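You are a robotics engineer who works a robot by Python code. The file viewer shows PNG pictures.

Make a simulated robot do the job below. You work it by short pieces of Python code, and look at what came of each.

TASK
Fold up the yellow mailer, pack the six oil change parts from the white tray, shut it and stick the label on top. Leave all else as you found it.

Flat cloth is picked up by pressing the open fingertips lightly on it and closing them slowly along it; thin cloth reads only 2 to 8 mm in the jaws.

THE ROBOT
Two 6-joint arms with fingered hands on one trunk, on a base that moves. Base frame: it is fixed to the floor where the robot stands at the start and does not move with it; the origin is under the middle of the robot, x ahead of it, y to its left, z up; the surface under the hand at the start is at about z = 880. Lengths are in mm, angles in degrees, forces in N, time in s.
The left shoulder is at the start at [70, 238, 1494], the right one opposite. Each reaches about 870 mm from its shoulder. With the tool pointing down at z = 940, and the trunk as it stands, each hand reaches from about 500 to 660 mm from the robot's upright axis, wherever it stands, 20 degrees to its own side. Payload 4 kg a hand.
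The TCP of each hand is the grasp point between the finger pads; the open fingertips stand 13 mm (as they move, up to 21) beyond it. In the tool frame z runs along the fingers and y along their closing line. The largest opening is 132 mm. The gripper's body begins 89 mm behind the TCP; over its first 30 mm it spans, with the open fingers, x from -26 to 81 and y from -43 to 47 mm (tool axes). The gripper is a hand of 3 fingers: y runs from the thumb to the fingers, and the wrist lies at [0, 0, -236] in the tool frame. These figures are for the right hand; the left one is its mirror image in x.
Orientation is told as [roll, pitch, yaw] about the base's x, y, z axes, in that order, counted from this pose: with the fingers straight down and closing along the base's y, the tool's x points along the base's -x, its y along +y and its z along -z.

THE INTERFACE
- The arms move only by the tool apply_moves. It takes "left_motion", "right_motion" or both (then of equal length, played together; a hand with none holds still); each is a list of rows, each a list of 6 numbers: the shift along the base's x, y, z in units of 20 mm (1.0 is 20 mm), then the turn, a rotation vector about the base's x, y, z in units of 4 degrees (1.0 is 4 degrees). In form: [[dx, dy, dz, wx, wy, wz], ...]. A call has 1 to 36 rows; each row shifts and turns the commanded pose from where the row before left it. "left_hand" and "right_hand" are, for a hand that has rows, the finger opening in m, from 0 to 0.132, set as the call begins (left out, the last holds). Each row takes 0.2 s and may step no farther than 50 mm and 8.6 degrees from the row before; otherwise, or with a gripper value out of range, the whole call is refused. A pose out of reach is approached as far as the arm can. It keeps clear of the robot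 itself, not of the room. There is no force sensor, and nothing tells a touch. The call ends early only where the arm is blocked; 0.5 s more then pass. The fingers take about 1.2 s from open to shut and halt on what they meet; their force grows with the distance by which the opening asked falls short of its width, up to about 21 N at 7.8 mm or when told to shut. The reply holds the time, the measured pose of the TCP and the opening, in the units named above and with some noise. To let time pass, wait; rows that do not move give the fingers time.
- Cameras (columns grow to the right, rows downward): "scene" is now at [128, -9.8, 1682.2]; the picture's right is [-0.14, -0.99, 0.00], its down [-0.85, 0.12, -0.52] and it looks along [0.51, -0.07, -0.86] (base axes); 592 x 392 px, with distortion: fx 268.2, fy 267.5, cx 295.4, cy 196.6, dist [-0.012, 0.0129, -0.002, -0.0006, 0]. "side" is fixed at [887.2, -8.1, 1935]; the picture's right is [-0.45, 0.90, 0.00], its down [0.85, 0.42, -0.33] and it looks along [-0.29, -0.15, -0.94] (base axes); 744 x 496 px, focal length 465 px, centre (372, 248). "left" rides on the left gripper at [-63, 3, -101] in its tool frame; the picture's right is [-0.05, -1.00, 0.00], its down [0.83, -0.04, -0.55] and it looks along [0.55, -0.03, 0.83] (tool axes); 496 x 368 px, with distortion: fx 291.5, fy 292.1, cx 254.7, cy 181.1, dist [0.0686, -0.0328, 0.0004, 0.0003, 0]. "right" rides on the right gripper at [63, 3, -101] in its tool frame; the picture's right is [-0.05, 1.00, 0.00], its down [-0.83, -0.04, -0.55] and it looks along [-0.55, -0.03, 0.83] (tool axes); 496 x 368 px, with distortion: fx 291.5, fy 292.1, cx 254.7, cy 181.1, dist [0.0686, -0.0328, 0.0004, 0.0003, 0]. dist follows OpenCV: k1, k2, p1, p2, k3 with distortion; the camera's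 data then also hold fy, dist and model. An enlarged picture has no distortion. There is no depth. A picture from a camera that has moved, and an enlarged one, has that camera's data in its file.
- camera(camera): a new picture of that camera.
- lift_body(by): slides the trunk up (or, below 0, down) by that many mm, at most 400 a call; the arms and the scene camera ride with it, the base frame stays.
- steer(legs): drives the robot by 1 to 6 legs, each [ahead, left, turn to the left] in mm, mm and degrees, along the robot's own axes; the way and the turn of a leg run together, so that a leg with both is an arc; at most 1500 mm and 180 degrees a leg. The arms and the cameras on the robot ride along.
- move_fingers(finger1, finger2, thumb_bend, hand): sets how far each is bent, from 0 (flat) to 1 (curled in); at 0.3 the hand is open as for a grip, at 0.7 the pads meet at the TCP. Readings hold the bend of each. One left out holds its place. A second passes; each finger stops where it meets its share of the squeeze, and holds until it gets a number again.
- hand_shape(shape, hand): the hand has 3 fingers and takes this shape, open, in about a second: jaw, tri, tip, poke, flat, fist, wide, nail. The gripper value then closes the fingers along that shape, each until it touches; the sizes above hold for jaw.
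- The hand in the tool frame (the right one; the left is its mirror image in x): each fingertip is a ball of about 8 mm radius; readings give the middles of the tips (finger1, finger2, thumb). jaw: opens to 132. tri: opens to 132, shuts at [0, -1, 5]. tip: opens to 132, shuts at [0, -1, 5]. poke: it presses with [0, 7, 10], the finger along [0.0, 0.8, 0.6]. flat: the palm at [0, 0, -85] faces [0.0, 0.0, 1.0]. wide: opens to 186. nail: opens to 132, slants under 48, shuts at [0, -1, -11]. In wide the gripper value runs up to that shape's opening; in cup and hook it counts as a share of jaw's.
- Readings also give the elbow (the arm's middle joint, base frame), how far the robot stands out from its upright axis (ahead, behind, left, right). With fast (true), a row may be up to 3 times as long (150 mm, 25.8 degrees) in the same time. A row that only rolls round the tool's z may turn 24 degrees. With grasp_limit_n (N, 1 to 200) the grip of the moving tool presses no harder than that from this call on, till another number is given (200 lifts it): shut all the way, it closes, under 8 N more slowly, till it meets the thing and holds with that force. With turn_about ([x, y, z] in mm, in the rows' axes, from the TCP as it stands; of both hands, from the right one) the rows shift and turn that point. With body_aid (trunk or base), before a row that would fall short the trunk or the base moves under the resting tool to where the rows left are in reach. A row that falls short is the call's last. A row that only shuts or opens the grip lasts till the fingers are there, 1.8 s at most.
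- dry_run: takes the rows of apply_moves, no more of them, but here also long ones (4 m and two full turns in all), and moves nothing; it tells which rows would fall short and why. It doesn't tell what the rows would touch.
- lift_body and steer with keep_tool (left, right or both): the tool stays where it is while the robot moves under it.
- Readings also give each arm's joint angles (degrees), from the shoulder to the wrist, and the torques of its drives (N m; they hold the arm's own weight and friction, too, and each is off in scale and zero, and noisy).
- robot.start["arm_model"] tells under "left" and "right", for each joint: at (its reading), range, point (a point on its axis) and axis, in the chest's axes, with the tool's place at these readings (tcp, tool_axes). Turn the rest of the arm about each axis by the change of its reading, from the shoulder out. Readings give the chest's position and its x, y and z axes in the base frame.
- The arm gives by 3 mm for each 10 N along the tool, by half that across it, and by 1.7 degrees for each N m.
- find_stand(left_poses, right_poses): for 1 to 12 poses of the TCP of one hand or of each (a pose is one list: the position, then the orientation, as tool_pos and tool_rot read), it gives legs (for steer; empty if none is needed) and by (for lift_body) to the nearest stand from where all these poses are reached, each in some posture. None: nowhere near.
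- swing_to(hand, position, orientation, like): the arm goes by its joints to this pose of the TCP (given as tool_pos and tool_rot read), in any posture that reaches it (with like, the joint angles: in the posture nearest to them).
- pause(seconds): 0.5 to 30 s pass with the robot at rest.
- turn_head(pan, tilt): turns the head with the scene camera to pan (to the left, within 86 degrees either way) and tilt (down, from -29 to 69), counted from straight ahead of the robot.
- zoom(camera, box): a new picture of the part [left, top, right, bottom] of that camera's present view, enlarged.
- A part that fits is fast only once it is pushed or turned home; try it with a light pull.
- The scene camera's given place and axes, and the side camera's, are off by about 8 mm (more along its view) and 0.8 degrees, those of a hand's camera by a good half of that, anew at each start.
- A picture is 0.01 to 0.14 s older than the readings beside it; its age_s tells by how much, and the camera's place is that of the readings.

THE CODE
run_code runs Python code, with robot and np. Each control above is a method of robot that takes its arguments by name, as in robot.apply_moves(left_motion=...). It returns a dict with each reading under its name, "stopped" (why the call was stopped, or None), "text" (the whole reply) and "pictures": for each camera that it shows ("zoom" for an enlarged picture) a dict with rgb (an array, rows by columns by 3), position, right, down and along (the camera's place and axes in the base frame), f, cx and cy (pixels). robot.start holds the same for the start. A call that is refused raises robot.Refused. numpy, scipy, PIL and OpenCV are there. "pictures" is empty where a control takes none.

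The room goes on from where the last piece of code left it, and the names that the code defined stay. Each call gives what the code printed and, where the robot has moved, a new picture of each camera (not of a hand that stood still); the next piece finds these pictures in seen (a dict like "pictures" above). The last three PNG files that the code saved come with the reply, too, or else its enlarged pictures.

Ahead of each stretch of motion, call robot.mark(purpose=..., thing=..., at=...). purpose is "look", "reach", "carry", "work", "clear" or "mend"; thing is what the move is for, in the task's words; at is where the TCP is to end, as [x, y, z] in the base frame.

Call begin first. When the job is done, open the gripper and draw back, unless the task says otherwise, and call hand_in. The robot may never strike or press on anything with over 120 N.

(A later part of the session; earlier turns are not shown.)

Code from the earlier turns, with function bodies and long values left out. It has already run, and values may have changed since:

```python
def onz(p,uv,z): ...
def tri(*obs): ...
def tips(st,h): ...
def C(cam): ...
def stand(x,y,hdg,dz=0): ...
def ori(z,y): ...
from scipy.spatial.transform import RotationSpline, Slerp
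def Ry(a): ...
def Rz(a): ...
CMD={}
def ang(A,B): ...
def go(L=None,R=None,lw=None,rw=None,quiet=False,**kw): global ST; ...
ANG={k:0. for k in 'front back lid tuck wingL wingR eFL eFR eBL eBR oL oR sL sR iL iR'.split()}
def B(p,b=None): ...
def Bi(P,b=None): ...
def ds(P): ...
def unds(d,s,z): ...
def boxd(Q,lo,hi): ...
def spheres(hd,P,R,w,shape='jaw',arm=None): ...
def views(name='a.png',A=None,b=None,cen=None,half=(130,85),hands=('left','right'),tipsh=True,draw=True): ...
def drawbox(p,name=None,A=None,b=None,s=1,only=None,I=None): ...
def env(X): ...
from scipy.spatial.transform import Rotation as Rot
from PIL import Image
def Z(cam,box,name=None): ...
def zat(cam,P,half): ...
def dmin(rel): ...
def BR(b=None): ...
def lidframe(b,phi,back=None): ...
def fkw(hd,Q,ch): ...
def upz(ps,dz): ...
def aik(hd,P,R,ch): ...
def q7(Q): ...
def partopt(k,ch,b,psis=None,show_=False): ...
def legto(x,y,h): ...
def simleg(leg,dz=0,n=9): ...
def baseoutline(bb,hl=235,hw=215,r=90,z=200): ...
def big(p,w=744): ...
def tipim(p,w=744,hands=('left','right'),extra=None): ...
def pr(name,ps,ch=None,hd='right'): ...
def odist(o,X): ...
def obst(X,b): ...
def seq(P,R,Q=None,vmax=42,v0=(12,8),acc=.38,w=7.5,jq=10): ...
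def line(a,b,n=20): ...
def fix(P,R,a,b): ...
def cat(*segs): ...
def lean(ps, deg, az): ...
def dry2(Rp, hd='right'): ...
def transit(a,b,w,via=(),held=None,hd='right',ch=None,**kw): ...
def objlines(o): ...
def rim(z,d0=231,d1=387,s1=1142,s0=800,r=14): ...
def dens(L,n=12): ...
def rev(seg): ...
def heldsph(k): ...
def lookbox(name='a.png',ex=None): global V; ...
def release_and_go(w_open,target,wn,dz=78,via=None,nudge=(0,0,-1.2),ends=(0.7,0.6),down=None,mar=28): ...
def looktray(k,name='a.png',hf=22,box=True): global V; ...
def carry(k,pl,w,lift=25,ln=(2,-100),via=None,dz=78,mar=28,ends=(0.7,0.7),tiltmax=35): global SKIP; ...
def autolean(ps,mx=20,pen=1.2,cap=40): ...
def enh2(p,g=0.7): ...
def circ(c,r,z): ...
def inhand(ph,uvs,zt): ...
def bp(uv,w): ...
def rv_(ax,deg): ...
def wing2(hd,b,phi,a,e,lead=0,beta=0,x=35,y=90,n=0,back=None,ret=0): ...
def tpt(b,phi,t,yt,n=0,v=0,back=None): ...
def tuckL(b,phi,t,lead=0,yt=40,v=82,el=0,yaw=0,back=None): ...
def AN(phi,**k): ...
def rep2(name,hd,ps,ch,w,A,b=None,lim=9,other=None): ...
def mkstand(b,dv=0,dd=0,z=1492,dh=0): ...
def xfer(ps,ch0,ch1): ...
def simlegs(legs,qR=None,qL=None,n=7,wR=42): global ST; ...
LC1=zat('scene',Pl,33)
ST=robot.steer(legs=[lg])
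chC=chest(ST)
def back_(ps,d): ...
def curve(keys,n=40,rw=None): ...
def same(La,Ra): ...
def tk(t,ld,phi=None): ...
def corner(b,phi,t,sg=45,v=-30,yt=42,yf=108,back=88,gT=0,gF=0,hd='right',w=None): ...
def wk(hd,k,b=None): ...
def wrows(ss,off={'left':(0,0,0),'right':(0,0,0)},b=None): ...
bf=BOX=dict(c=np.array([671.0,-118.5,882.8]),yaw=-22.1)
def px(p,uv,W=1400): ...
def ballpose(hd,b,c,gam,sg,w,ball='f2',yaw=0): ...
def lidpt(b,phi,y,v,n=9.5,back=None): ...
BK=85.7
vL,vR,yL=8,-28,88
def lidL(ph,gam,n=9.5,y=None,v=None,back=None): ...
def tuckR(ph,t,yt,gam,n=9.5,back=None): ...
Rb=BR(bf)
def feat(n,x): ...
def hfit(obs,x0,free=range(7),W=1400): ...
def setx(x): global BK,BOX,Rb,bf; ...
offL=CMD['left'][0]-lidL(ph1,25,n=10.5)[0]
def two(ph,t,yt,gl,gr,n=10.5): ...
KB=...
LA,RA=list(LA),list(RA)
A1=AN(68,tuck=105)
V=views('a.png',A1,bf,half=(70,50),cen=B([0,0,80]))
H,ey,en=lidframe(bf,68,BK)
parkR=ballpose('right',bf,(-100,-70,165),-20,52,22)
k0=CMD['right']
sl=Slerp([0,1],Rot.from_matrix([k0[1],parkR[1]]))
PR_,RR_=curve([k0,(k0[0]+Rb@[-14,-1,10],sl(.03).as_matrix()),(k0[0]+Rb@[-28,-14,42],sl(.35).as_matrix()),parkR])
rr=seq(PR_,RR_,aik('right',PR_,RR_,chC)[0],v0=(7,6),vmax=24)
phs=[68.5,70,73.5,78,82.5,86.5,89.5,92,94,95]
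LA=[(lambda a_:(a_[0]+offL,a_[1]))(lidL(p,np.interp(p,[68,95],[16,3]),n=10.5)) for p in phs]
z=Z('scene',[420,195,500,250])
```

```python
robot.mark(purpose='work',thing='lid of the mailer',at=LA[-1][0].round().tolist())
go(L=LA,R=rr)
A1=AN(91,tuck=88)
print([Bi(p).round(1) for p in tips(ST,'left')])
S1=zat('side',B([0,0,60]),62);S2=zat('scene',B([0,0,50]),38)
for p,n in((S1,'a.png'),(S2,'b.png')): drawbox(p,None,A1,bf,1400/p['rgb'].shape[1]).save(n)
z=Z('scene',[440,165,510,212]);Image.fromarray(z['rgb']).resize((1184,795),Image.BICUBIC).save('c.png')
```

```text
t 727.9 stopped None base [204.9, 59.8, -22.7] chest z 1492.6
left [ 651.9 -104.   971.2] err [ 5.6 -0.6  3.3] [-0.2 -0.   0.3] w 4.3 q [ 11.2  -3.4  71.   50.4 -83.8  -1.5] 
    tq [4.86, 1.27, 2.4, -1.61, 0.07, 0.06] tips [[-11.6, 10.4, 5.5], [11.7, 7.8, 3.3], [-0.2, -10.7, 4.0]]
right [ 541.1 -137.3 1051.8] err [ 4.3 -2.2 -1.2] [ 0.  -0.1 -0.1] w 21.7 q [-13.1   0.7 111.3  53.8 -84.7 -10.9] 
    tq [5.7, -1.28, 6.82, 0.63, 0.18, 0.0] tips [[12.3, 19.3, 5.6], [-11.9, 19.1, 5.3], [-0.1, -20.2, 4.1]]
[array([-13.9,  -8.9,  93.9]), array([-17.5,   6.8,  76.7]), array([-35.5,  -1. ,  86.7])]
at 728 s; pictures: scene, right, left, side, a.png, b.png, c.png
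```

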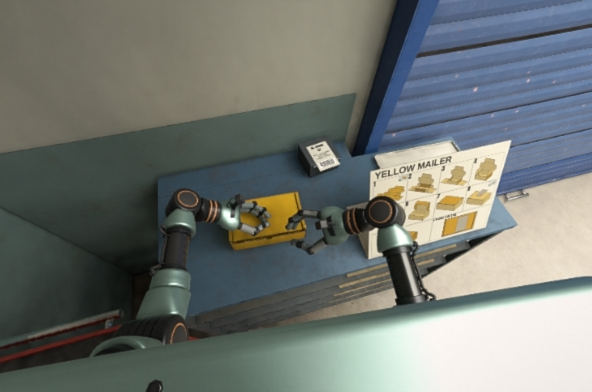

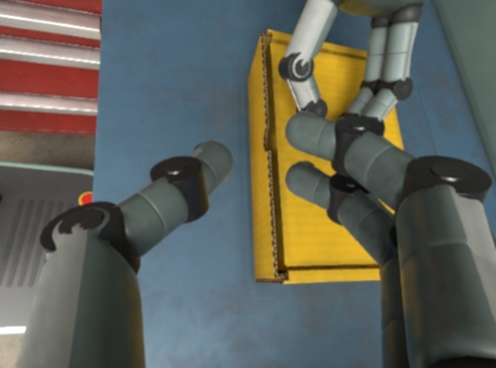

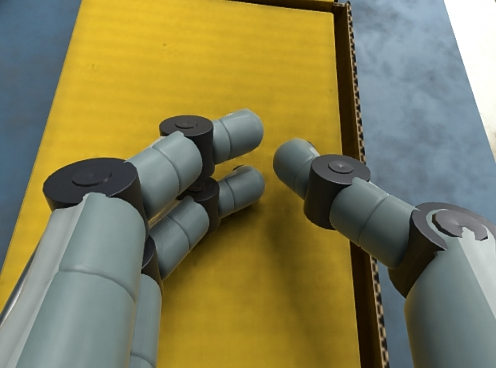

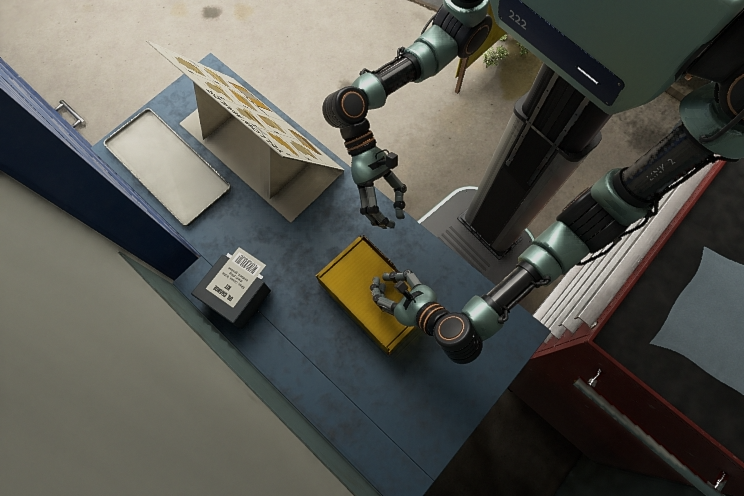

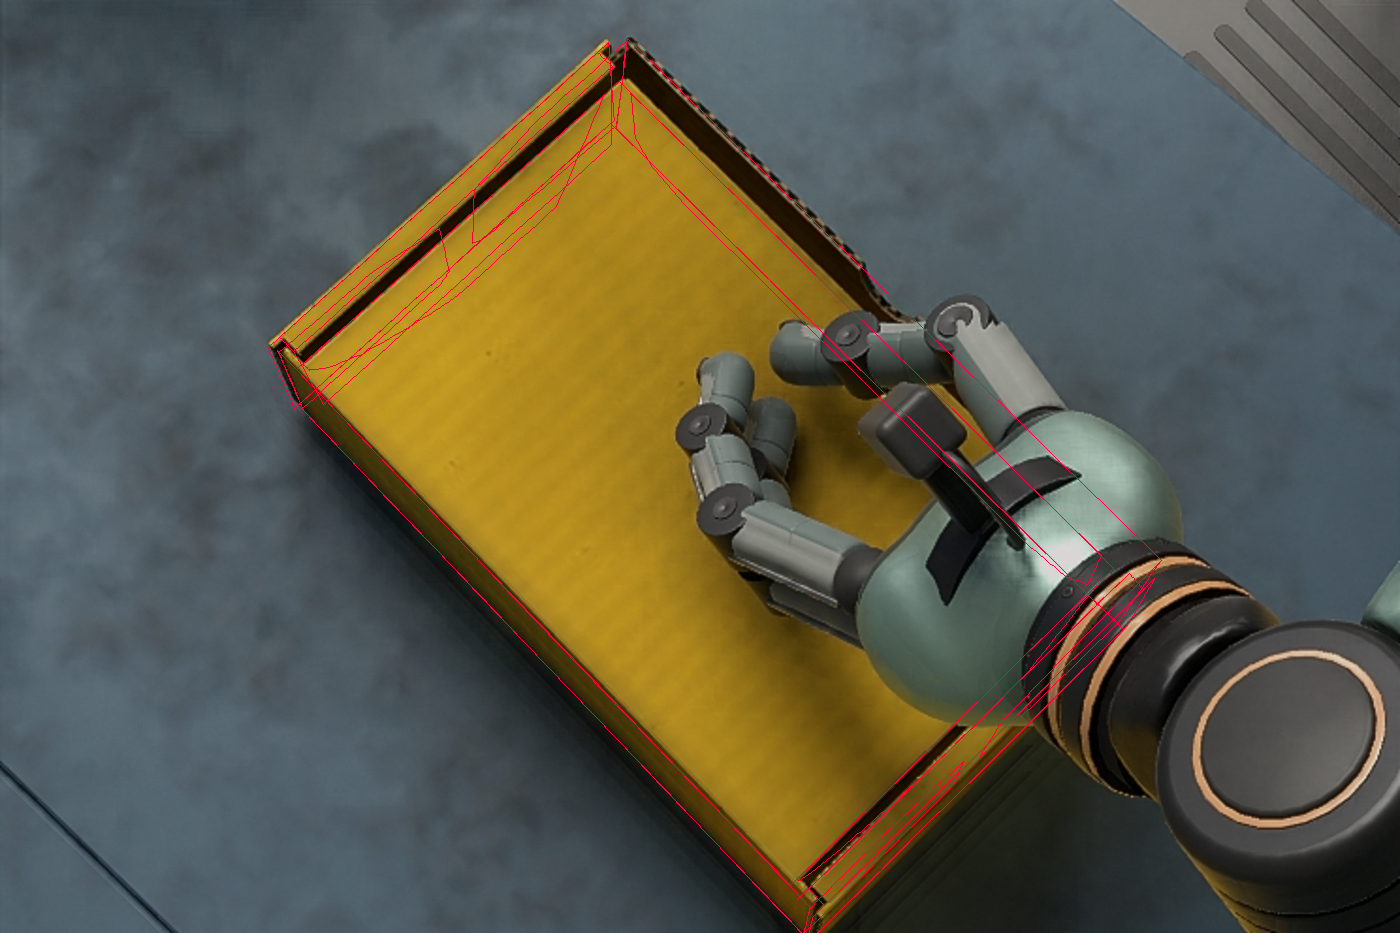

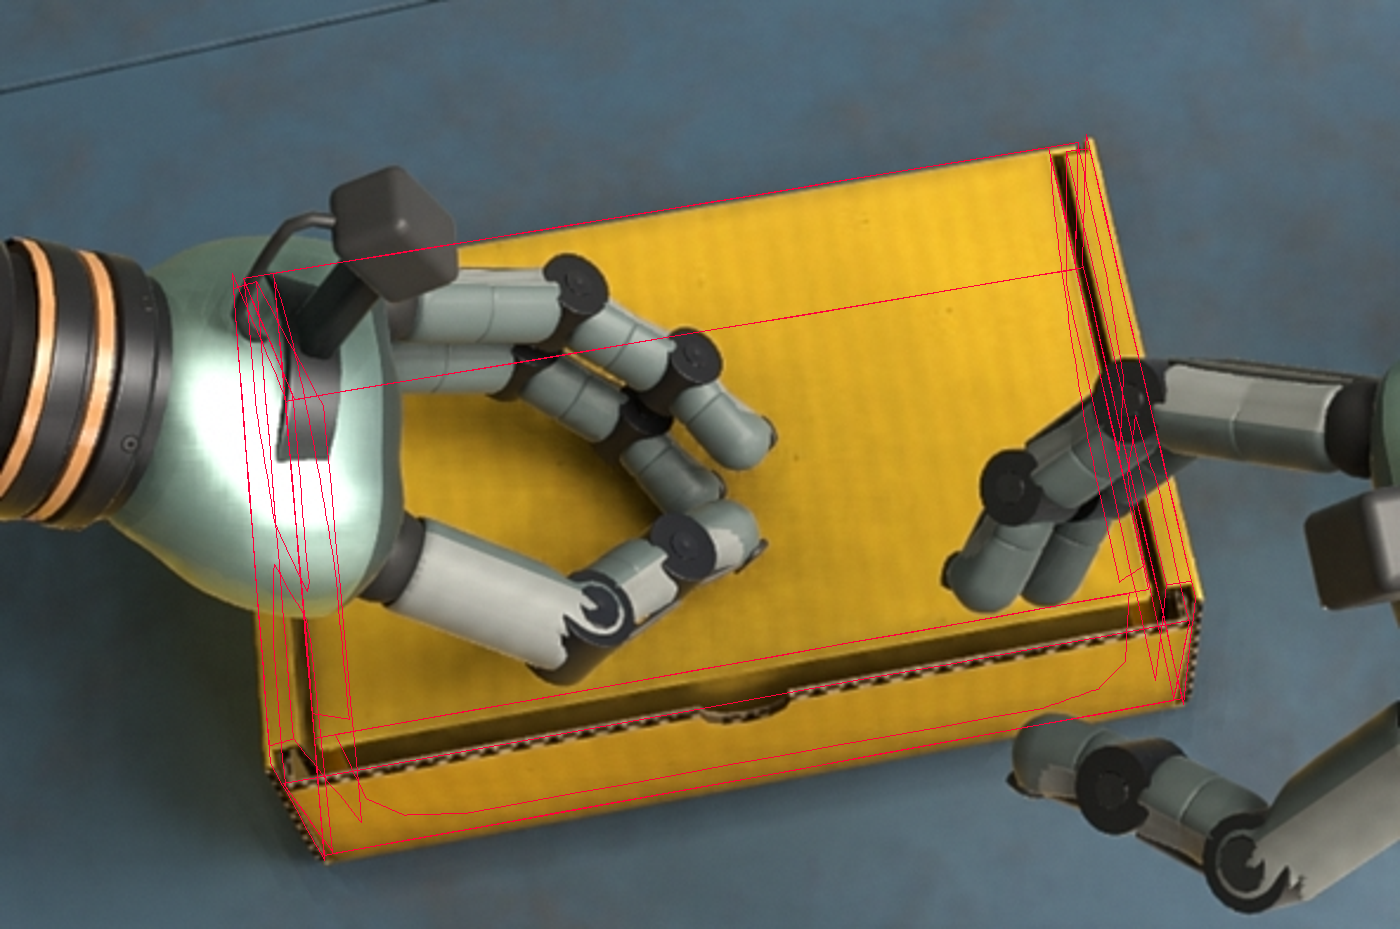

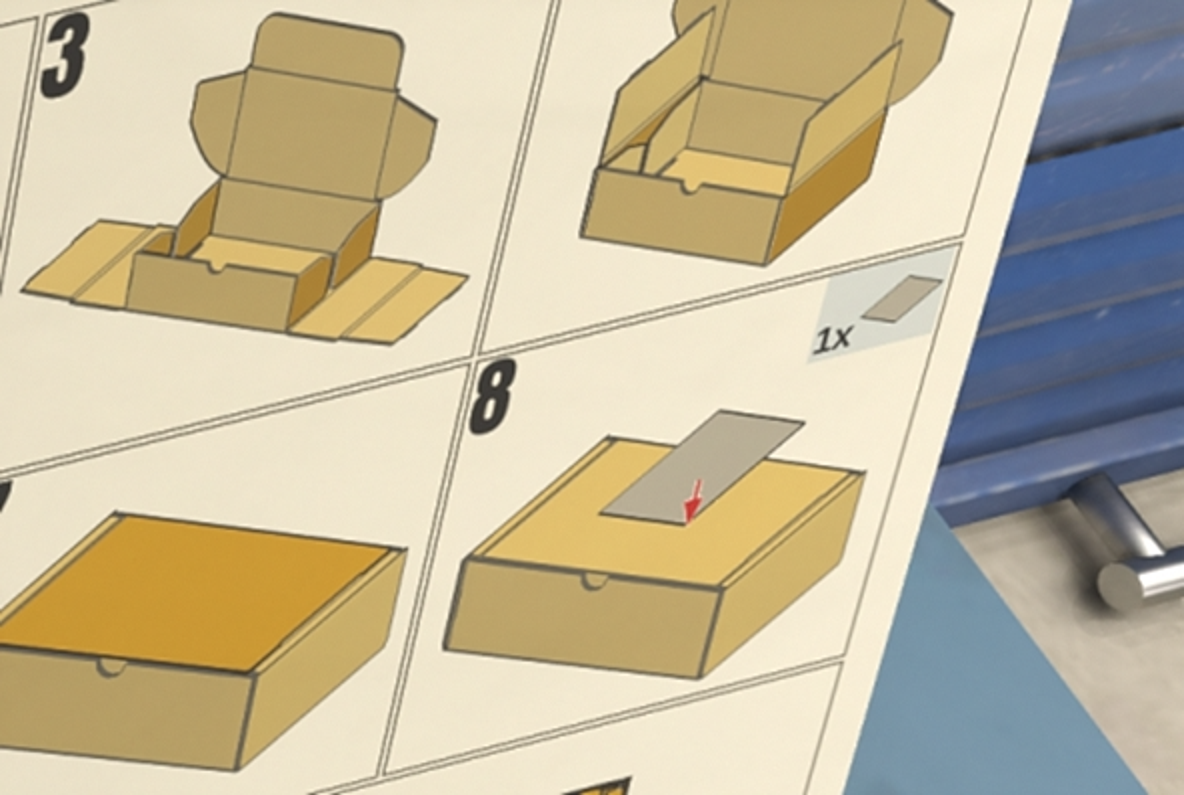

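```python
import cv2
Hm=cv2.getPerspectiveTransform(np.float32([(379,367),(838,243),(775,495),(332,618)]),np.float32([(68.5,115),(68.5,-115),(-68.5,-115),(-68.5,115)]))
print(cv2.perspectiveTransform(np.float32([[(570,333),(722,293),(672,506),(524,548)]]),Hm).round(1))
LS=zat('side',unds(400,600,950),42);LC2=zat('scene',unds(400,600,950),26)
Image.fromarray(LS['rgb']).resize((1400,933),Image.BICUBIC).save('a.png');Image.fromarray(LC2['rgb']).resize((1400,int(1400*LC2['rgb'].shape[0]/LC2['rgb'].shape[1])),Image.BICUBIC).save('b.png')
LF=np.array([721.4,-392.7,955.7]);LH=-7.3
def labgrip(psi,p,a=14,l=26,F=None,h=None,ret=0):
    F=LF if F is None else F;h=LH if h is None else h
    R=Rz(h-psi)@Ry(p)@ori([1,0,0],[0,0,1]);return F+Rz(h)@[a,l,0]-R@[0,-.5,4.5+ret],R
for psi in (50,60,70):
  for hd_ in (-32,-38,-44,-50):
    rel=hd_+15.9;d=-(dmin(rel)+10)
    for s in (311,350):
        p=unds(d,s,0);ch=stand(p[0],p[1],hd_,-1.5);Q,re=aik('left',*labgrip(psi,25),ch);print(psi,hd_,round(d),s,Q[0].round().astype(int),round(re[0]),end=' | ')
    print()
```

```text
[[[ 58.7  18.1]
  [ 58.  -58.6]
  [-57.9 -58.6]
  [-58.5  18.1]]]
50 -32 -304 311 [  39  -20   11  158  -12 -178] -10 | 50 -32 -304 350 [  28  -17   30  104   -8 -125] 9 | 
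50 -38 -311 311 [  32  -15   25  142   -7 -159] 5 | 50 -38 -311 350 [ 22 -13  42  73  -8 -90] 23 | 
50 -44 -317 311 [ 24 -11  40  81  -4 -94] 21 | 50 -44 -317 350 [ 17  -8  51  54  -8 -65] 39 | 
50 -50 -320 311 [ 18  -6  50  33  -5 -40] 37 | 50 -50 -320 350 [ 13  -3  58  37  -8 -42] 54 | 
60 -32 -304 311 [  40  -17   11  114  -17 -137] -13 | 60 -32 -304 350 [  32  -14   25   91  -19 -115] 5 | 
60 -38 -311 311 [  35  -12   20  105  -16 -125] 2 | 60 -38 -311 350 [ 25  -9  39  78 -19 -96] 19 | 
60 -44 -317 311 [ 26  -7  38  82 -15 -96] 18 | 60 -44 -317 350 [ 20  -4  48  73 -19 -85] 34 | 
60 -50 -320 311 [ 20  -2  48  73 -15 -81] 34 | 60 -50 -320 350 [ 14   1  56  70 -18 -75] 49 | 
70 -32 -304 311 [  42  -14   11   94  -27 -121] -22 | 70 -32 -304 350 [  41  -11   11   95  -30 -122] -7 | 
70 -38 -311 311 [  41   -9   11  100  -27 -123] -7 | 70 -38 -311 350 [  32   -6   29   85  -30 -106] 8 | 
70 -44 -317 311 [  32   -4   29   88  -27 -106] 8 | 70 -44 -317 350 [ 24  -1  41  81 -30 -96] 23 | 
70 -50 -320 311 [ 24   2  42  83 -26 -94] 24 | 70 -50 -320 350 [ 18   5  50  82 -28 -89] 38 |
at 728 s; pictures: a.png, b.png
```

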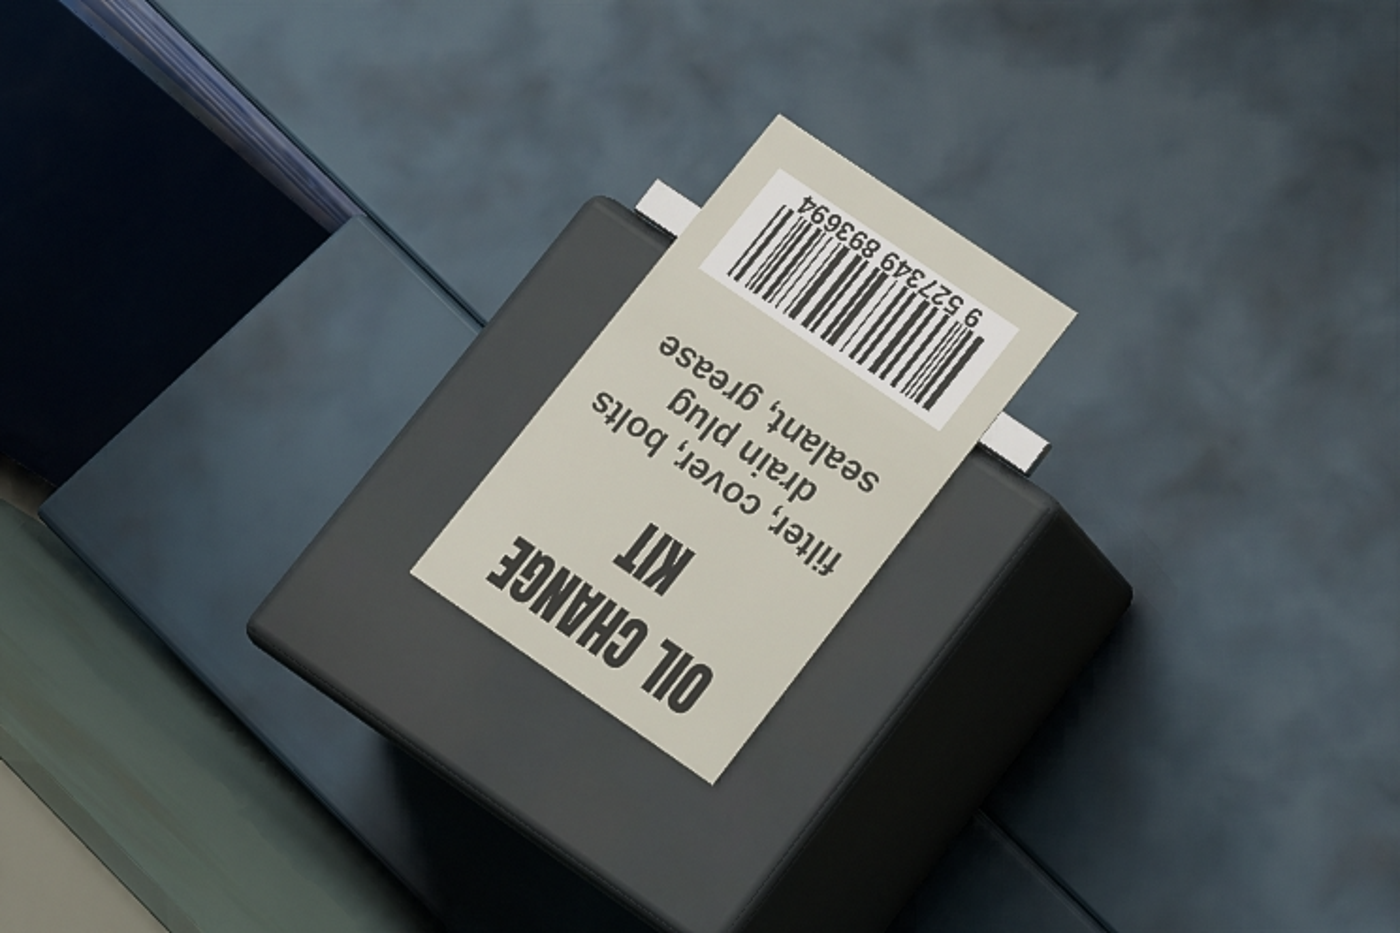

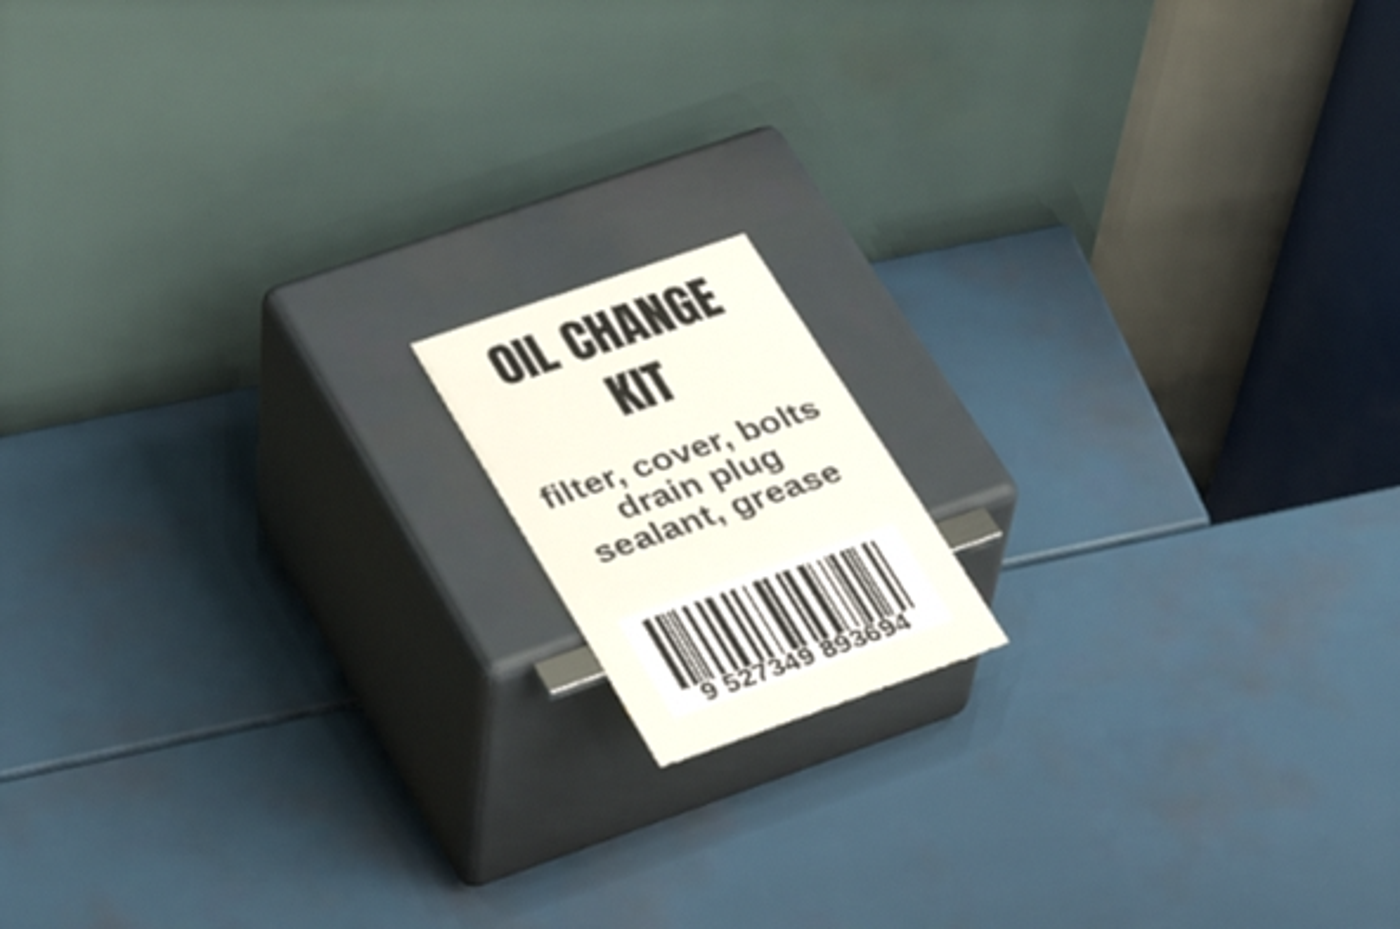

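```python
k0=CMD['left'];up=[(k0[0]+Rb@[.3*z_*.3,0,z_],k0[1]) for z_ in (4,10,18,28,38)]
robot.mark(purpose='clear',thing='lid of the mailer',at=up[-1][0].round().tolist())
go(L=up)
S1=zat('side',B([0,0,60]),62);S2=zat('scene',B([0,0,50]),38)
for p,n in((S1,'a.png'),(S2,'b.png')): drawbox(p,None,AN(90,tuck=88),bf,1400/p['rgb'].shape[1]).save(n)
Image.fromarray(C('right')['rgb']).resize((1240,920),Image.BICUBIC).save('c.png')
```

```text
t 729.3 stopped None base [204.9, 59.7, -22.7] chest z 1492.7
left [ 651.9 -103.2 1004.8] err [ 2.4  1.4 -1.1] [0.2 0.2 0.4] w 4.3 q [ 10.1  -3.8  78.9  49.3 -88.3   4. ] 
    tq [8.59, -0.41, 5.68, 0.8, -0.02, 0.0] tips [[-11.6, 10.4, 5.5], [12.1, 11.4, 5.6], [-0.2, -10.7, 4.0]]
at 729 s; pictures: scene, left, side, a.png, b.png, c.png
```

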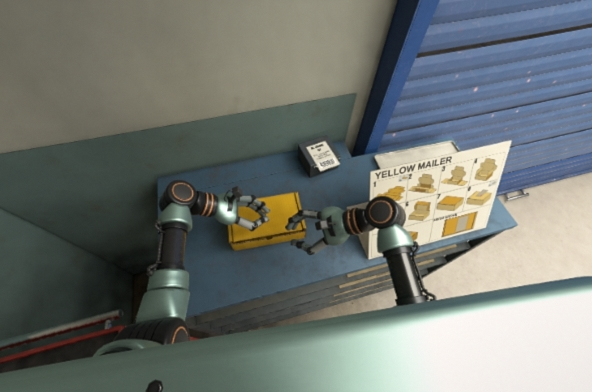

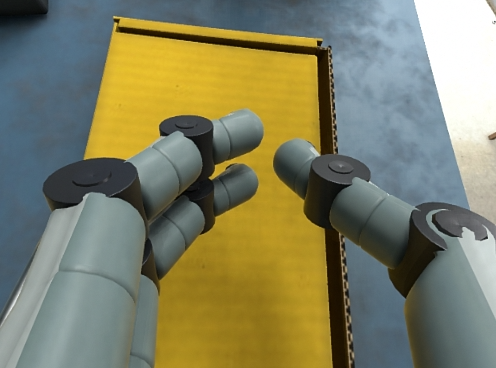

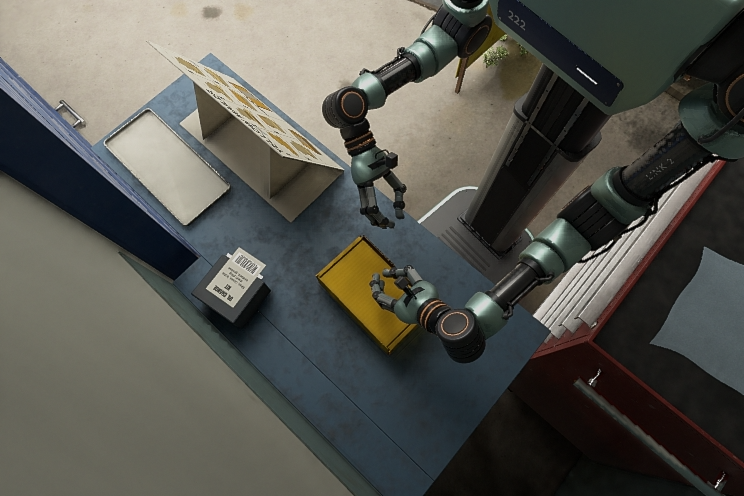

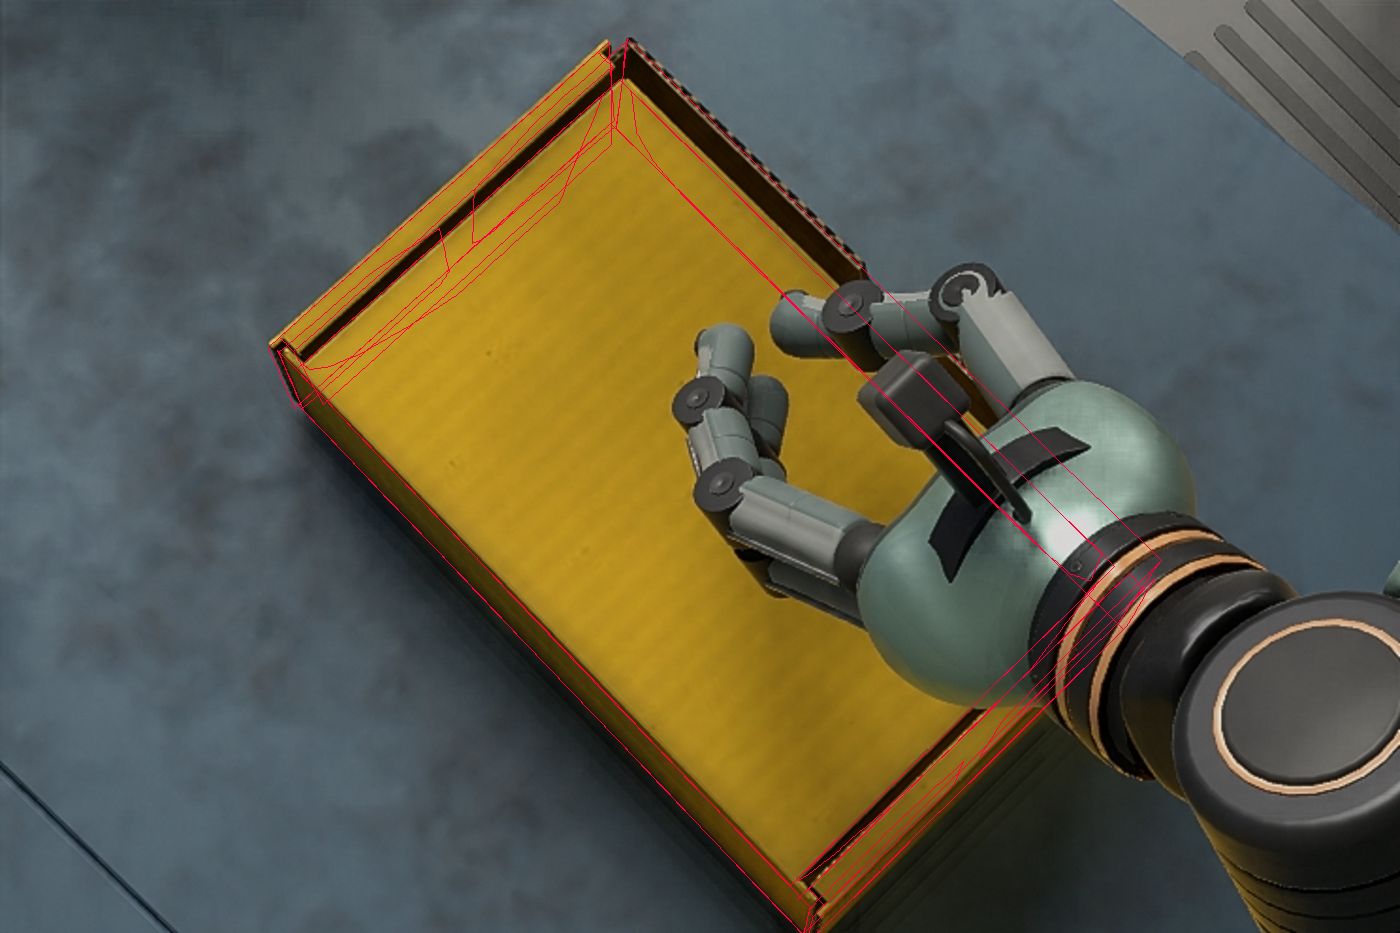

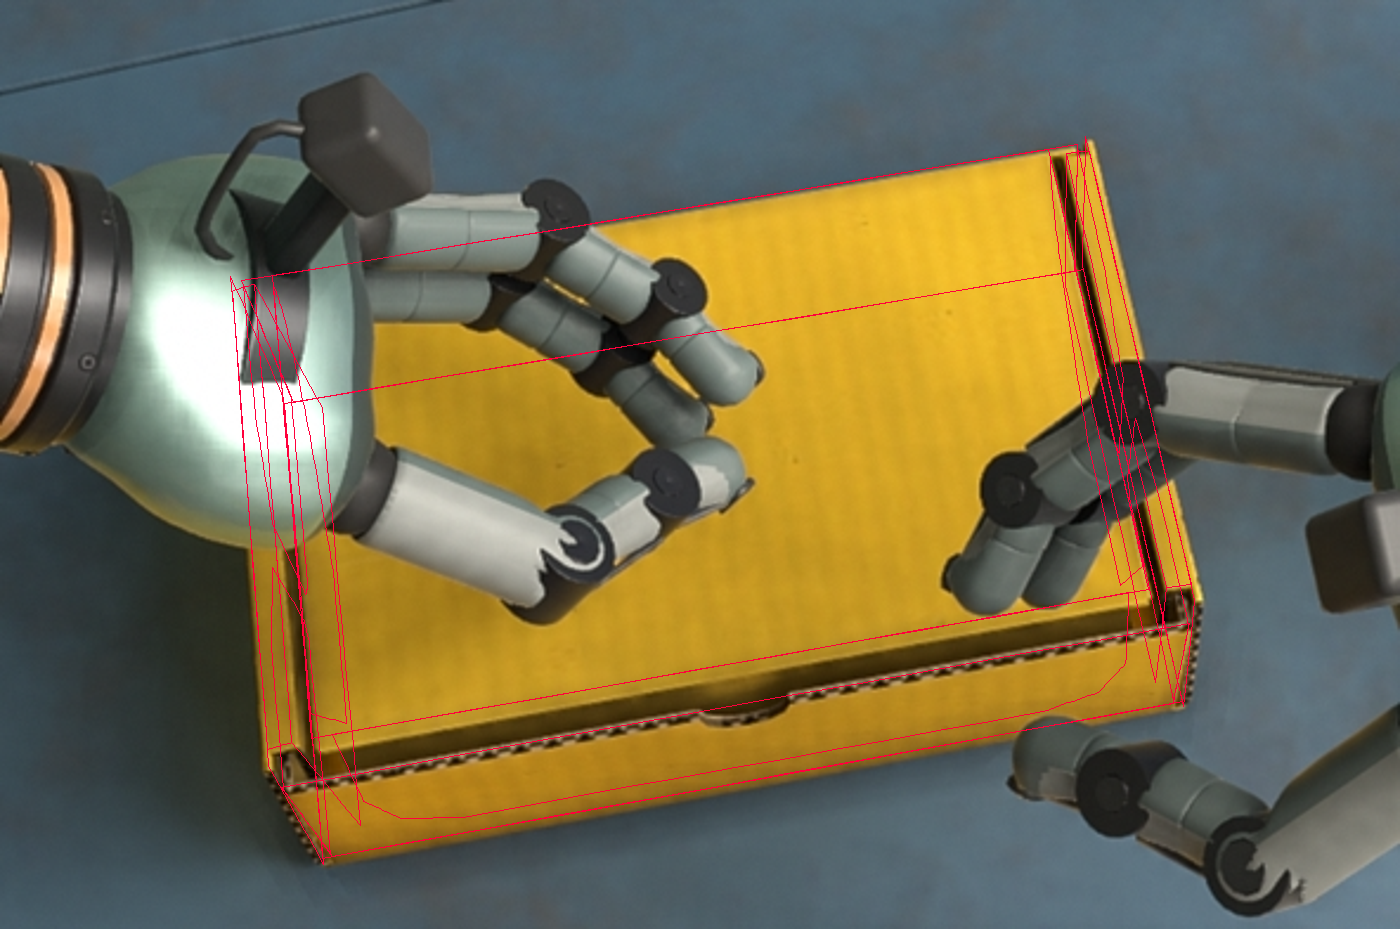

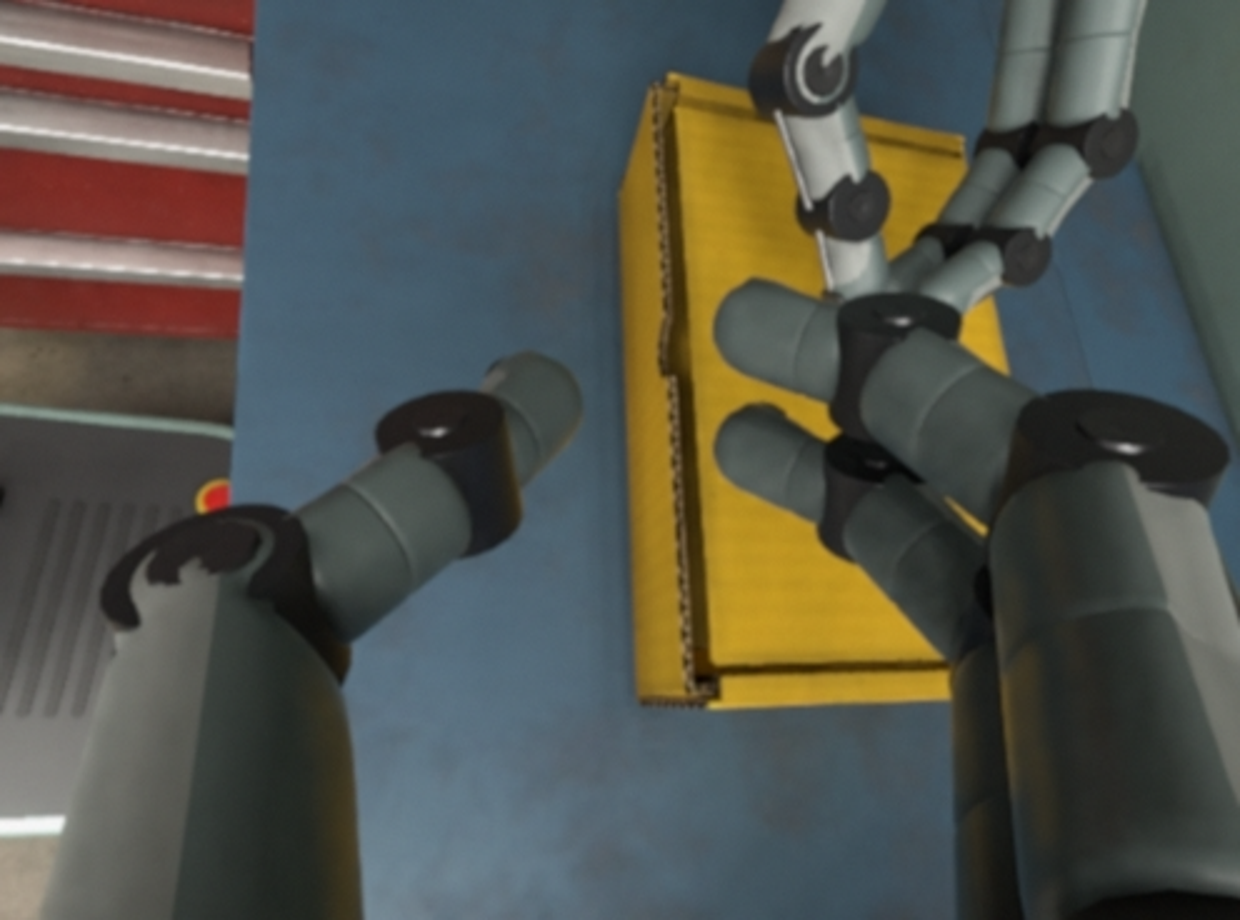

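```python
cs={'FL':((1078,313),(663,769)),'FR':((779,114),(1010,643)),'BR':((410,573),(746,233)),'BL':((713,785),(410,343)),'barL':((1050,444),(551,694)),'barR':((659,179),(1001,533))}
for k,(a_,b2) in cs.items():
    X,e=tri((LS,px(LS,a_)),(LC2,px(LC2,b2)));X3,e3=tri((LS,px(LS,a_)),(LC2,px(LC2,b2)),(LC1,{'FL':(156,217),'FR':(293,293),'BR':(371,145),'BL':(241,77),'barL':(154,178),'barR':(330,274)}[k]));print(k,X.round(1),e,X3.round(1),e3,(Rz(-LH)@(X3-LF)).round(1))
for uv in ((1058,505),(598,197),(247,628)): print((Rz(-LH)@(onz(LS,px(LS,uv),953)-LF)).round(1))
print((Rz(-LH)@(onz(LC2,px(LC2,(475,884)),880)-LF)).round(1))
```

```text
FL [ 725.8 -355.4  952.8] [0.3, 0.3] [ 726.  -355.1  954.2] [0.5, 0.8, 0.9] [-0.2 37.9 -1.5]
FR [ 716.  -430.8  953.1] [0.2, 0.2] [ 716.3 -430.8  954.6] [0.8, 1.0, 1.6] [ -0.2 -38.4  -1.1]
BR [ 829.5 -445.7  954.3] [0.4, 0.4] [ 829.5 -445.2  955.8] [0.5, 0.9, 0.9] [113.9 -38.3   0.1]
BL [ 839.5 -369.8  954.9] [0.3, 0.3] [ 839.5 -369.7  955.5] [0.4, 0.4, 0.5] [114.3  37.8  -0.2]
barL [ 751.7 -346.6  953.1] [0.3, 0.3] [ 751.8 -347.   952.6] [0.5, 0.2, 0.4] [24.3 49.2 -3.1]
barR [ 738.6 -444.9  954. ] [0.2, 0.2] [ 738.8 -445.4  954. ] [0.7, 0.2, 0.9] [ 23.9 -50.1  -1.7]
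[33.2 58.8 -2.7]
[ 33.3 -57.6  -2.7]
[140.  -58.5  -2.7]
[ 33.6  56.5 -75.7]
at 729 s; pictures: none, as the robot has not moved
```

```python
LF=np.array([721.2,-393.0,955.0]);ANG.update(back=90,lid=91.3,tuck=88);AS=dict(ANG)
def labchk(name,hd,ps,ch,w,lim=25):
    Q,re=aik(hd,*ps,ch);_,_,pts=fkw(hd,Q,ch);N,X,r=spheres(hd,*ps,w,'jaw',pts[0]);L=(X-LF)@Rz(LH);Lb=(X-bf['c'])@BR(bf)
    D=dict(label=boxd(L,(0,-38,-.2),(114,38,.2)),bar=boxd(L,(24,-50,-4),(34,50,-1)),disp=boxd(L,(33,-59,-75),(141,59,0)),box=boxd(Lb,(-76,-115,-3),(69,115,71)));D.update(env(X))
    print(name,Q[0].round().astype(int).tolist(),'reach%.0f'%re[0],' '.join(f"{k}:{N[(d-r).argmin()]}:{(d-r).min():.0f}" for k,d in D.items() if (d-r).min()<lim))
for hd_,s in ((-46,350),(-48,370),(-44,385)):
    d=-(dmin(hd_+15.9)+12);p=unds(d,s,0);chL=stand(p[0],p[1],hd_,-1.5);print('--',hd_,s,round(d))
    for psi,pt in ((62,22),(62,15),(68,20)):
        labchk('g%d,%d'%(psi,pt),'left',labgrip(psi,pt,a=13.5,l=26),chL,24)
    ps=labgrip(62,20,a=13.5,l=26,ret=45);labchk('pre','left',ps,chL,24)
    ps=upz(ps,55);p0=xfer(ps,chL,chC);print(Bi(p0[0]).round());labchk('now','left',p0,chC,24)
for v in (-20,-12):
  for pt in (30,38):
    F=B([-55,v,70+12]);labchk('place%d,%d'%(v,pt),'left',labgrip(62,pt,a=13.5,l=26,F=F+[0,0,10],h=bf['yaw']),chC,3)
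```

```text
-- -46 350 -320
g62,22 [19, -1, 46, 90, -21, -100] reach30 label:thtip:10 bar:thtip:12 disp:f2tip:8 box:palm:3
g62,15 [22, -1, 36, 123, -26, -133] reach15 label:thtip:11 bar:thtip:12 disp:f2tip:10 box:palm:-11
g68,20 [23, 1, 39, 100, -29, -112] reach20 label:thtip:10 bar:thtip:12 disp:f2tip:9 box:palm:-2
pre [9, 1, 62, 83, -22, -90] reach64 box:th:-0
[148. 127. 145.]
now [5, 1, 77, 59, -26, -64] reach105 
-- -48 370 -321
g62,22 [15, 2, 53, 89, -21, -95] reach42 label:thtip:10 bar:thtip:12 disp:f2tip:8 box:palm:3
g62,15 [17, 3, 44, 121, -26, -127] reach26 label:thtip:11 bar:thtip:12 disp:f2tip:10 box:palm:-11
g68,20 [18, 5, 46, 99, -29, -107] reach30 label:thtip:10 bar:thtip:12 disp:f2tip:9 box:palm:-2
pre [5, 5, 67, 86, -22, -89] reach74 box:th:-0
[134. 167. 145.]
now [2, 5, 81, 62, -25, -62] reach116 
-- -44 385 -319
g62,22 [17, 0, 50, 87, -23, -97] reach37 label:thtip:10 bar:thtip:12 disp:f2tip:8 box:palm:3
g62,15 [19, 0, 41, 117, -28, -127] reach22 label:thtip:11 bar:thtip:12 disp:f2tip:10 box:palm:-11
g68,20 [20, 2, 43, 97, -31, -108] reach25 label:thtip:10 bar:thtip:12 disp:f2tip:9 box:palm:-2
pre [7, 2, 65, 84, -25, -90] reach69 box:th:-0
[135. 135. 145.]
now [4, 3, 79, 63, -28, -66] reach111 
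place-20,30 [-10, -5, 91, 55, -59, -82] reach149 box:th:-5
place-20,38 [-9, -9, 95, 41, -64, -74] reach164 box:th:3
place-12,30 [-10, -4, 91, 56, -59, -82] reach149 box:th:-5
place-12,38 [-9, -7, 95, 42, -64, -74] reach165 box:th:3
at 729 s; pictures: none, as the robot has not moved
```

```python
def mkch(hd_,s,dd=12):
    d=-(dmin(hd_+15.9)+dd);p=unds(d,s,0);return p,stand(p[0],p[1],hd_,-1.5)
for hd_,s in ((-42,350),(-40,385),(-44,330)):
    p,chL=mkch(hd_,s);print('--',hd_,s,ds(p).round())
    for psi,pt in ((66,30),(72,28)):
        g=labgrip(psi,pt,a=14,l=25);labchk('g%d,%d'%(psi,pt),'left',g,chL,24,lim=30)
        labchk('  pre','left',(g[0]+Rz(LH)@[-38,10,4],g[1]),chL,24,lim=30)
print('PLACE')
for hd_,s,d in ((-22.7,311,-287),(-20,345,-300),(-17,375,-315),(-24,330,-300),(-14,390,-315)):
    p=unds(d,s,0);ch=stand(p[0],p[1],hd_,-1.5);print('--',hd_,s,d)
    labchk('L','left',labgrip(68,39,a=14,l=25,F=B([-55,-19,92]),h=bf['yaw']),ch,3)
    for gam,sg in ((0,52),(10,50),(0,45)): labchk('R%d,%d'%(gam,sg),'right',ballpose('right',bf,(42,-45,80),gam,sg,4),ch,4,lim=45)
```

```text
-- -42 350 [-317.  350.    0.]
g66,30 [25, -4, 44, 60, -27, -77] reach27 label:thtip:9 bar:thtip:11 disp:f2tip:6 box:palm:19
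  pre [15, -6, 59, 50, -29, -67] reach55 label:f2tip:16 box:palm:20
g72,28 [28, -2, 37, 74, -32, -92] reach17 label:thtip:9 bar:thtip:11 disp:f2tip:7 box:palm:17
  pre [18, -4, 54, 62, -33, -80] reach45 label:f2tip:16 box:palm:15
-- -40 385 [-315.  385.    0.]
g66,30 [22, -3, 49, 60, -30, -76] reach35 label:thtip:9 bar:thtip:11 disp:f2tip:6 box:palm:19
  pre [13, -5, 62, 52, -32, -69] reach63 label:f2tip:16 box:palm:20
g72,28 [25, -1, 42, 72, -35, -90] reach23 label:thtip:9 bar:thtip:11 disp:f2tip:7 box:palm:17
  pre [15, -2, 58, 63, -37, -81] reach52 label:f2tip:16 box:palm:15
-- -44 330 [-319.  330.    0.]
g66,30 [26, -4, 43, 61, -25, -76] reach25 label:thtip:9 bar:thtip:11 disp:f2tip:6 box:palm:19
  pre [16, -6, 57, 49, -27, -66] reach52 label:f2tip:16 box:palm:20
g72,28 [29, -2, 35, 75, -30, -93] reach15 label:thtip:9 bar:thtip:11 disp:f2tip:7 box:palm:17
  pre [19, -4, 53, 62, -32, -80] reach43 label:f2tip:16 box:palm:15
PLACE
-- -22.7 311 -287
L [-6, -7, 93, 42, -69, -77] reach157 box:th:4
R0,52 [27, -3, 50, 50, -82, -11] reach37 box:f2tip:2 sign:fore:8
R10,50 [35, -4, 37, 47, -85, -6] reach17 box:f2tip:2 sign:fore:13
R0,45 [25, -6, 56, 40, -83, -6] reach49 box:f2tip:2 sign:fore:27
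-- -20 345 -300
L [-3, -4, 90, 45, -71, -78] reach145 box:th:4
R0,52 [27, -4, 49, 49, -79, -9] reach36 box:f2tip:2 sign:fore:4
R10,50 [36, -5, 36, 47, -82, -4] reach16 box:f2tip:2 sign:fore:9
R0,45 [26, -7, 55, 39, -81, -4] reach47 box:f2tip:2 sign:fore:24
-- -17 375 -315
L [2, -3, 85, 47, -73, -80] reach128 box:th:4
R0,52 [28, -5, 48, 50, -77, -8] reach33 box:f2tip:2 sign:fore:-1
R10,50 [37, -5, 34, 48, -79, -3] reach13 box:f2tip:2 sign:fore:5
R0,45 [27, -7, 53, 40, -78, -2] reach43 box:f2tip:2 sign:fore:20
-- -24 330 -300
L [-5, -2, 92, 47, -68, -75] reach155 box:th:4
R0,52 [32, -7, 41, 48, -79, -13] reach22 box:f2tip:2 sign:fore:6
R10,50 [44, -7, 20, 47, -78, -10] reach2 box:f2tip:2 sign:fore:13
R0,45 [30, -9, 48, 38, -80, -7] reach33 box:f2tip:2 sign:fore:26
-- -14 390 -315
L [4, -4, 82, 47, -75, -82] reach120 box:th:4
R0,52 [25, -3, 52, 50, -76, -5] reach42 box:f2tip:2 sign:fore:-3
R10,50 [33, -3, 41, 49, -80, 1] reach22 box:f2tip:2 sign:fore:2
R0,45 [24, -6, 57, 40, -78, 1] reach52 box:f2tip:2 sign:fore:17
at 729 s; pictures: none, as the robot has not moved
```

```python
pP,chP=mkch(-40.5,385,14)
g=labgrip(66,30,a=14,l=25);pre=(g[0]+Rz(LH)@[-38,10,52],g[1]);p0=xfer(pre,chP,chC);print(Bi(p0[0]).round(),Bi(CMD['left'][0]).round(),ang(p0[1],CMD['left'][1]))
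k0=CMD['left'];sl=Slerp([0,1],Rot.from_matrix([k0[1],p0[1]]))
PL,RL=curve([k0,((k0[0]+p0[0])/2+[0,0,12],sl(.5).as_matrix()),p0]);QL=aik('left',PL,RL,chC)[0];rl=seq(PL,RL,QL,w=8.2)
for ps in rl: labchk(str(Bi(ps[0]).round()),'left',ps,chC,26,lim=45)
simlegs([{'to':(pP[0],pP[1],-40.5)}],qL=QL[-1],n=6)
for u,v,gam,sg in ((-5,-44,-10,48),(-5,-44,-18,48),(-5,-44,0,46),(10,-44,-10,46)):
    p=unds(-297,335,0);ch=stand(p[0],p[1],-21,-1.5);labchk('R%d,%d'%(gam,sg),'right',ballpose('right',bf,(u,v,80),gam,sg,4),ch,4,lim=60)
```

```text
[141.  62. 127.] [-27.   1. 123.] 75.26901685634222
[-14.   5. 127.] [11, -4, 80, 47, -86, 1] reach113 box:f2tip:37
[  2.  11. 131.] [10, -4, 82, 44, -84, -3] reach120 box:f2tip:44
[ 19.  18. 134.] [10, -5, 84, 41, -81, -8] reach126 
[ 36.  24. 136.] [10, -5, 85, 38, -77, -12] reach130 
[ 53.  30. 137.] [9, -5, 86, 36, -72, -18] reach132 box:thtip:44
[ 70.  36. 137.] [9, -6, 85, 34, -67, -23] reach131 box:thtip:42
[ 88.  43. 136.] [9, -6, 84, 34, -61, -30] reach127 box:thtip:40
[105.  49. 134.] [9, -6, 82, 34, -54, -36] reach121 box:th:37
[121.  55. 131.] [9, -5, 80, 36, -48, -44] reach112 box:th:35
[133.  59. 129.] [10, -5, 77, 39, -42, -51] reach104 box:th:31
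[141.  62. 127.] [10, -5, 75, 41, -39, -56] reach97 box:th:31
leg [-10.3 -80.5 -17.8]
[-286.  311.] -7 edge gap 37 [[(31, 'body'), (33, 'lid')], [(90, 'body'), (91, 'lid')]]
[-291.  326.] -10 edge gap 36 [[(31, 'body'), (34, 'lid')], [(89, 'sign'), (92, 'body')]]
[-296.  342.] -14 edge gap 35 [[(31, 'body'), (33, 'lid')], [(81, 'sign'), (102, 'body')]]
[-302.  356.] -17 edge gap 37 [[(29, 'body'), (31, 'lid')], [(60, 'sign'), (124, 'lid')]]
[-310.  371.] -21 edge gap 40 [[(27, 'body'), (29, 'lid')], [(56, 'sign'), (116, 'stand')]]
[-318.  385.] -25 edge gap 44 [[(29, 'lid'), (38, 'disp')], [(63, 'sign'), (106, 'stand')]]
R-10,48 [10, -7, 75, 42, -79, -11] reach97 box:f2tip:2 sign:wrist:13
R-18,48 [6, -7, 79, 43, -74, -18] reach109 box:f2tip:2 sign:wrist:17
R0,46 [16, -7, 69, 39, -85, -2] reach81 box:f2tip:2 sign:wrist:19
R-10,46 [13, -8, 72, 39, -79, -10] reach90 box:f2tip:2 sign:wrist:18
at 729 s; pictures: none, as the robot has not moved
```

```python
p=unds(-297,335,0);ch=stand(p[0],p[1],-21,-1.5)
for u,v in ((-20,-42),(0,-42),(-35,-42)):
  for sg,yw in ((55,-30),(62,-35),(66,-42),(70,-42),(58,-20)):
    ps=ballpose('right',bf,(u,v,80),0,sg,4,yaw=yw);labchk('u%d R%d,%d %s'%(u,sg,yw,Bi(ps[0]-236*ps[1][:,2]).round()),'right',ps,ch,4,lim=70)
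labchk('L','left',labgrip(66,39,a=14,l=25,F=B([-55,-19,92]),h=bf['yaw']),ch,3)
```

```text
u-20 R55,-30 [-124. -202.  228.] [-4, -10, 87, 44, -62, 12] reach138 box:f2tip:2 sign:wrist:51
u-20 R62,-35 [-147. -206.  204.] [-7, -9, 86, 54, -54, 6] reach133 box:f2tip:2 sign:wrist:54
u-20 R66,-42 [-171. -195.  189.] [-11, -11, 86, 59, -46, 3] reach134 box:f2tip:1
u-20 R70,-42 [-176. -200.  174.] [-11, -10, 83, 69, -45, -5] reach124 box:f2tip:1 sign:wrist:67
u-20 R58,-20 [ -97. -224.  218.] [1, -6, 81, 53, -69, 3] reach115 box:f2tip:2 sign:wrist:16
u0 R55,-30 [-104. -202.  228.] [-1, -10, 84, 44, -62, 12] reach125 box:f2tip:2 sign:wrist:41
u0 R62,-35 [-127. -206.  204.] [-4, -9, 83, 54, -54, 7] reach121 box:f2tip:2 sign:wrist:43
u0 R66,-42 [-151. -195.  189.] [-7, -10, 83, 59, -46, 3] reach123 box:f2tip:1 sign:wrist:61
u0 R70,-42 [-156. -200.  174.] [-7, -9, 80, 69, -45, -4] reach113 box:f2tip:1 sign:wrist:55
u0 R58,-20 [ -77. -224.  218.] [5, -6, 76, 53, -68, 3] reach102 box:f2tip:2 sign:wrist:8
u-35 R55,-30 [-139. -202.  228.] [-7, -11, 90, 43, -62, 12] reach147 box:f2tip:2 sign:wrist:60
u-35 R62,-35 [-162. -206.  204.] [-10, -10, 89, 54, -55, 6] reach142 box:f2tip:2 sign:wrist:64
u-35 R66,-42 [-186. -195.  189.] [-13, -11, 89, 59, -47, 2] reach142 box:f2tip:1
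u-35 R70,-42 [-191. -200.  174.] [-13, -10, 86, 69, -45, -5] reach132 box:f2tip:1
u-35 R58,-20 [-112. -224.  218.] [-2, -6, 84, 52, -69, 4] reach125 box:f2tip:2 sign:wrist:24
L [-5, -5, 92, 44, -69, -76] reach153 box:th:4
at 729 s; pictures: none, as the robot has not moved
```

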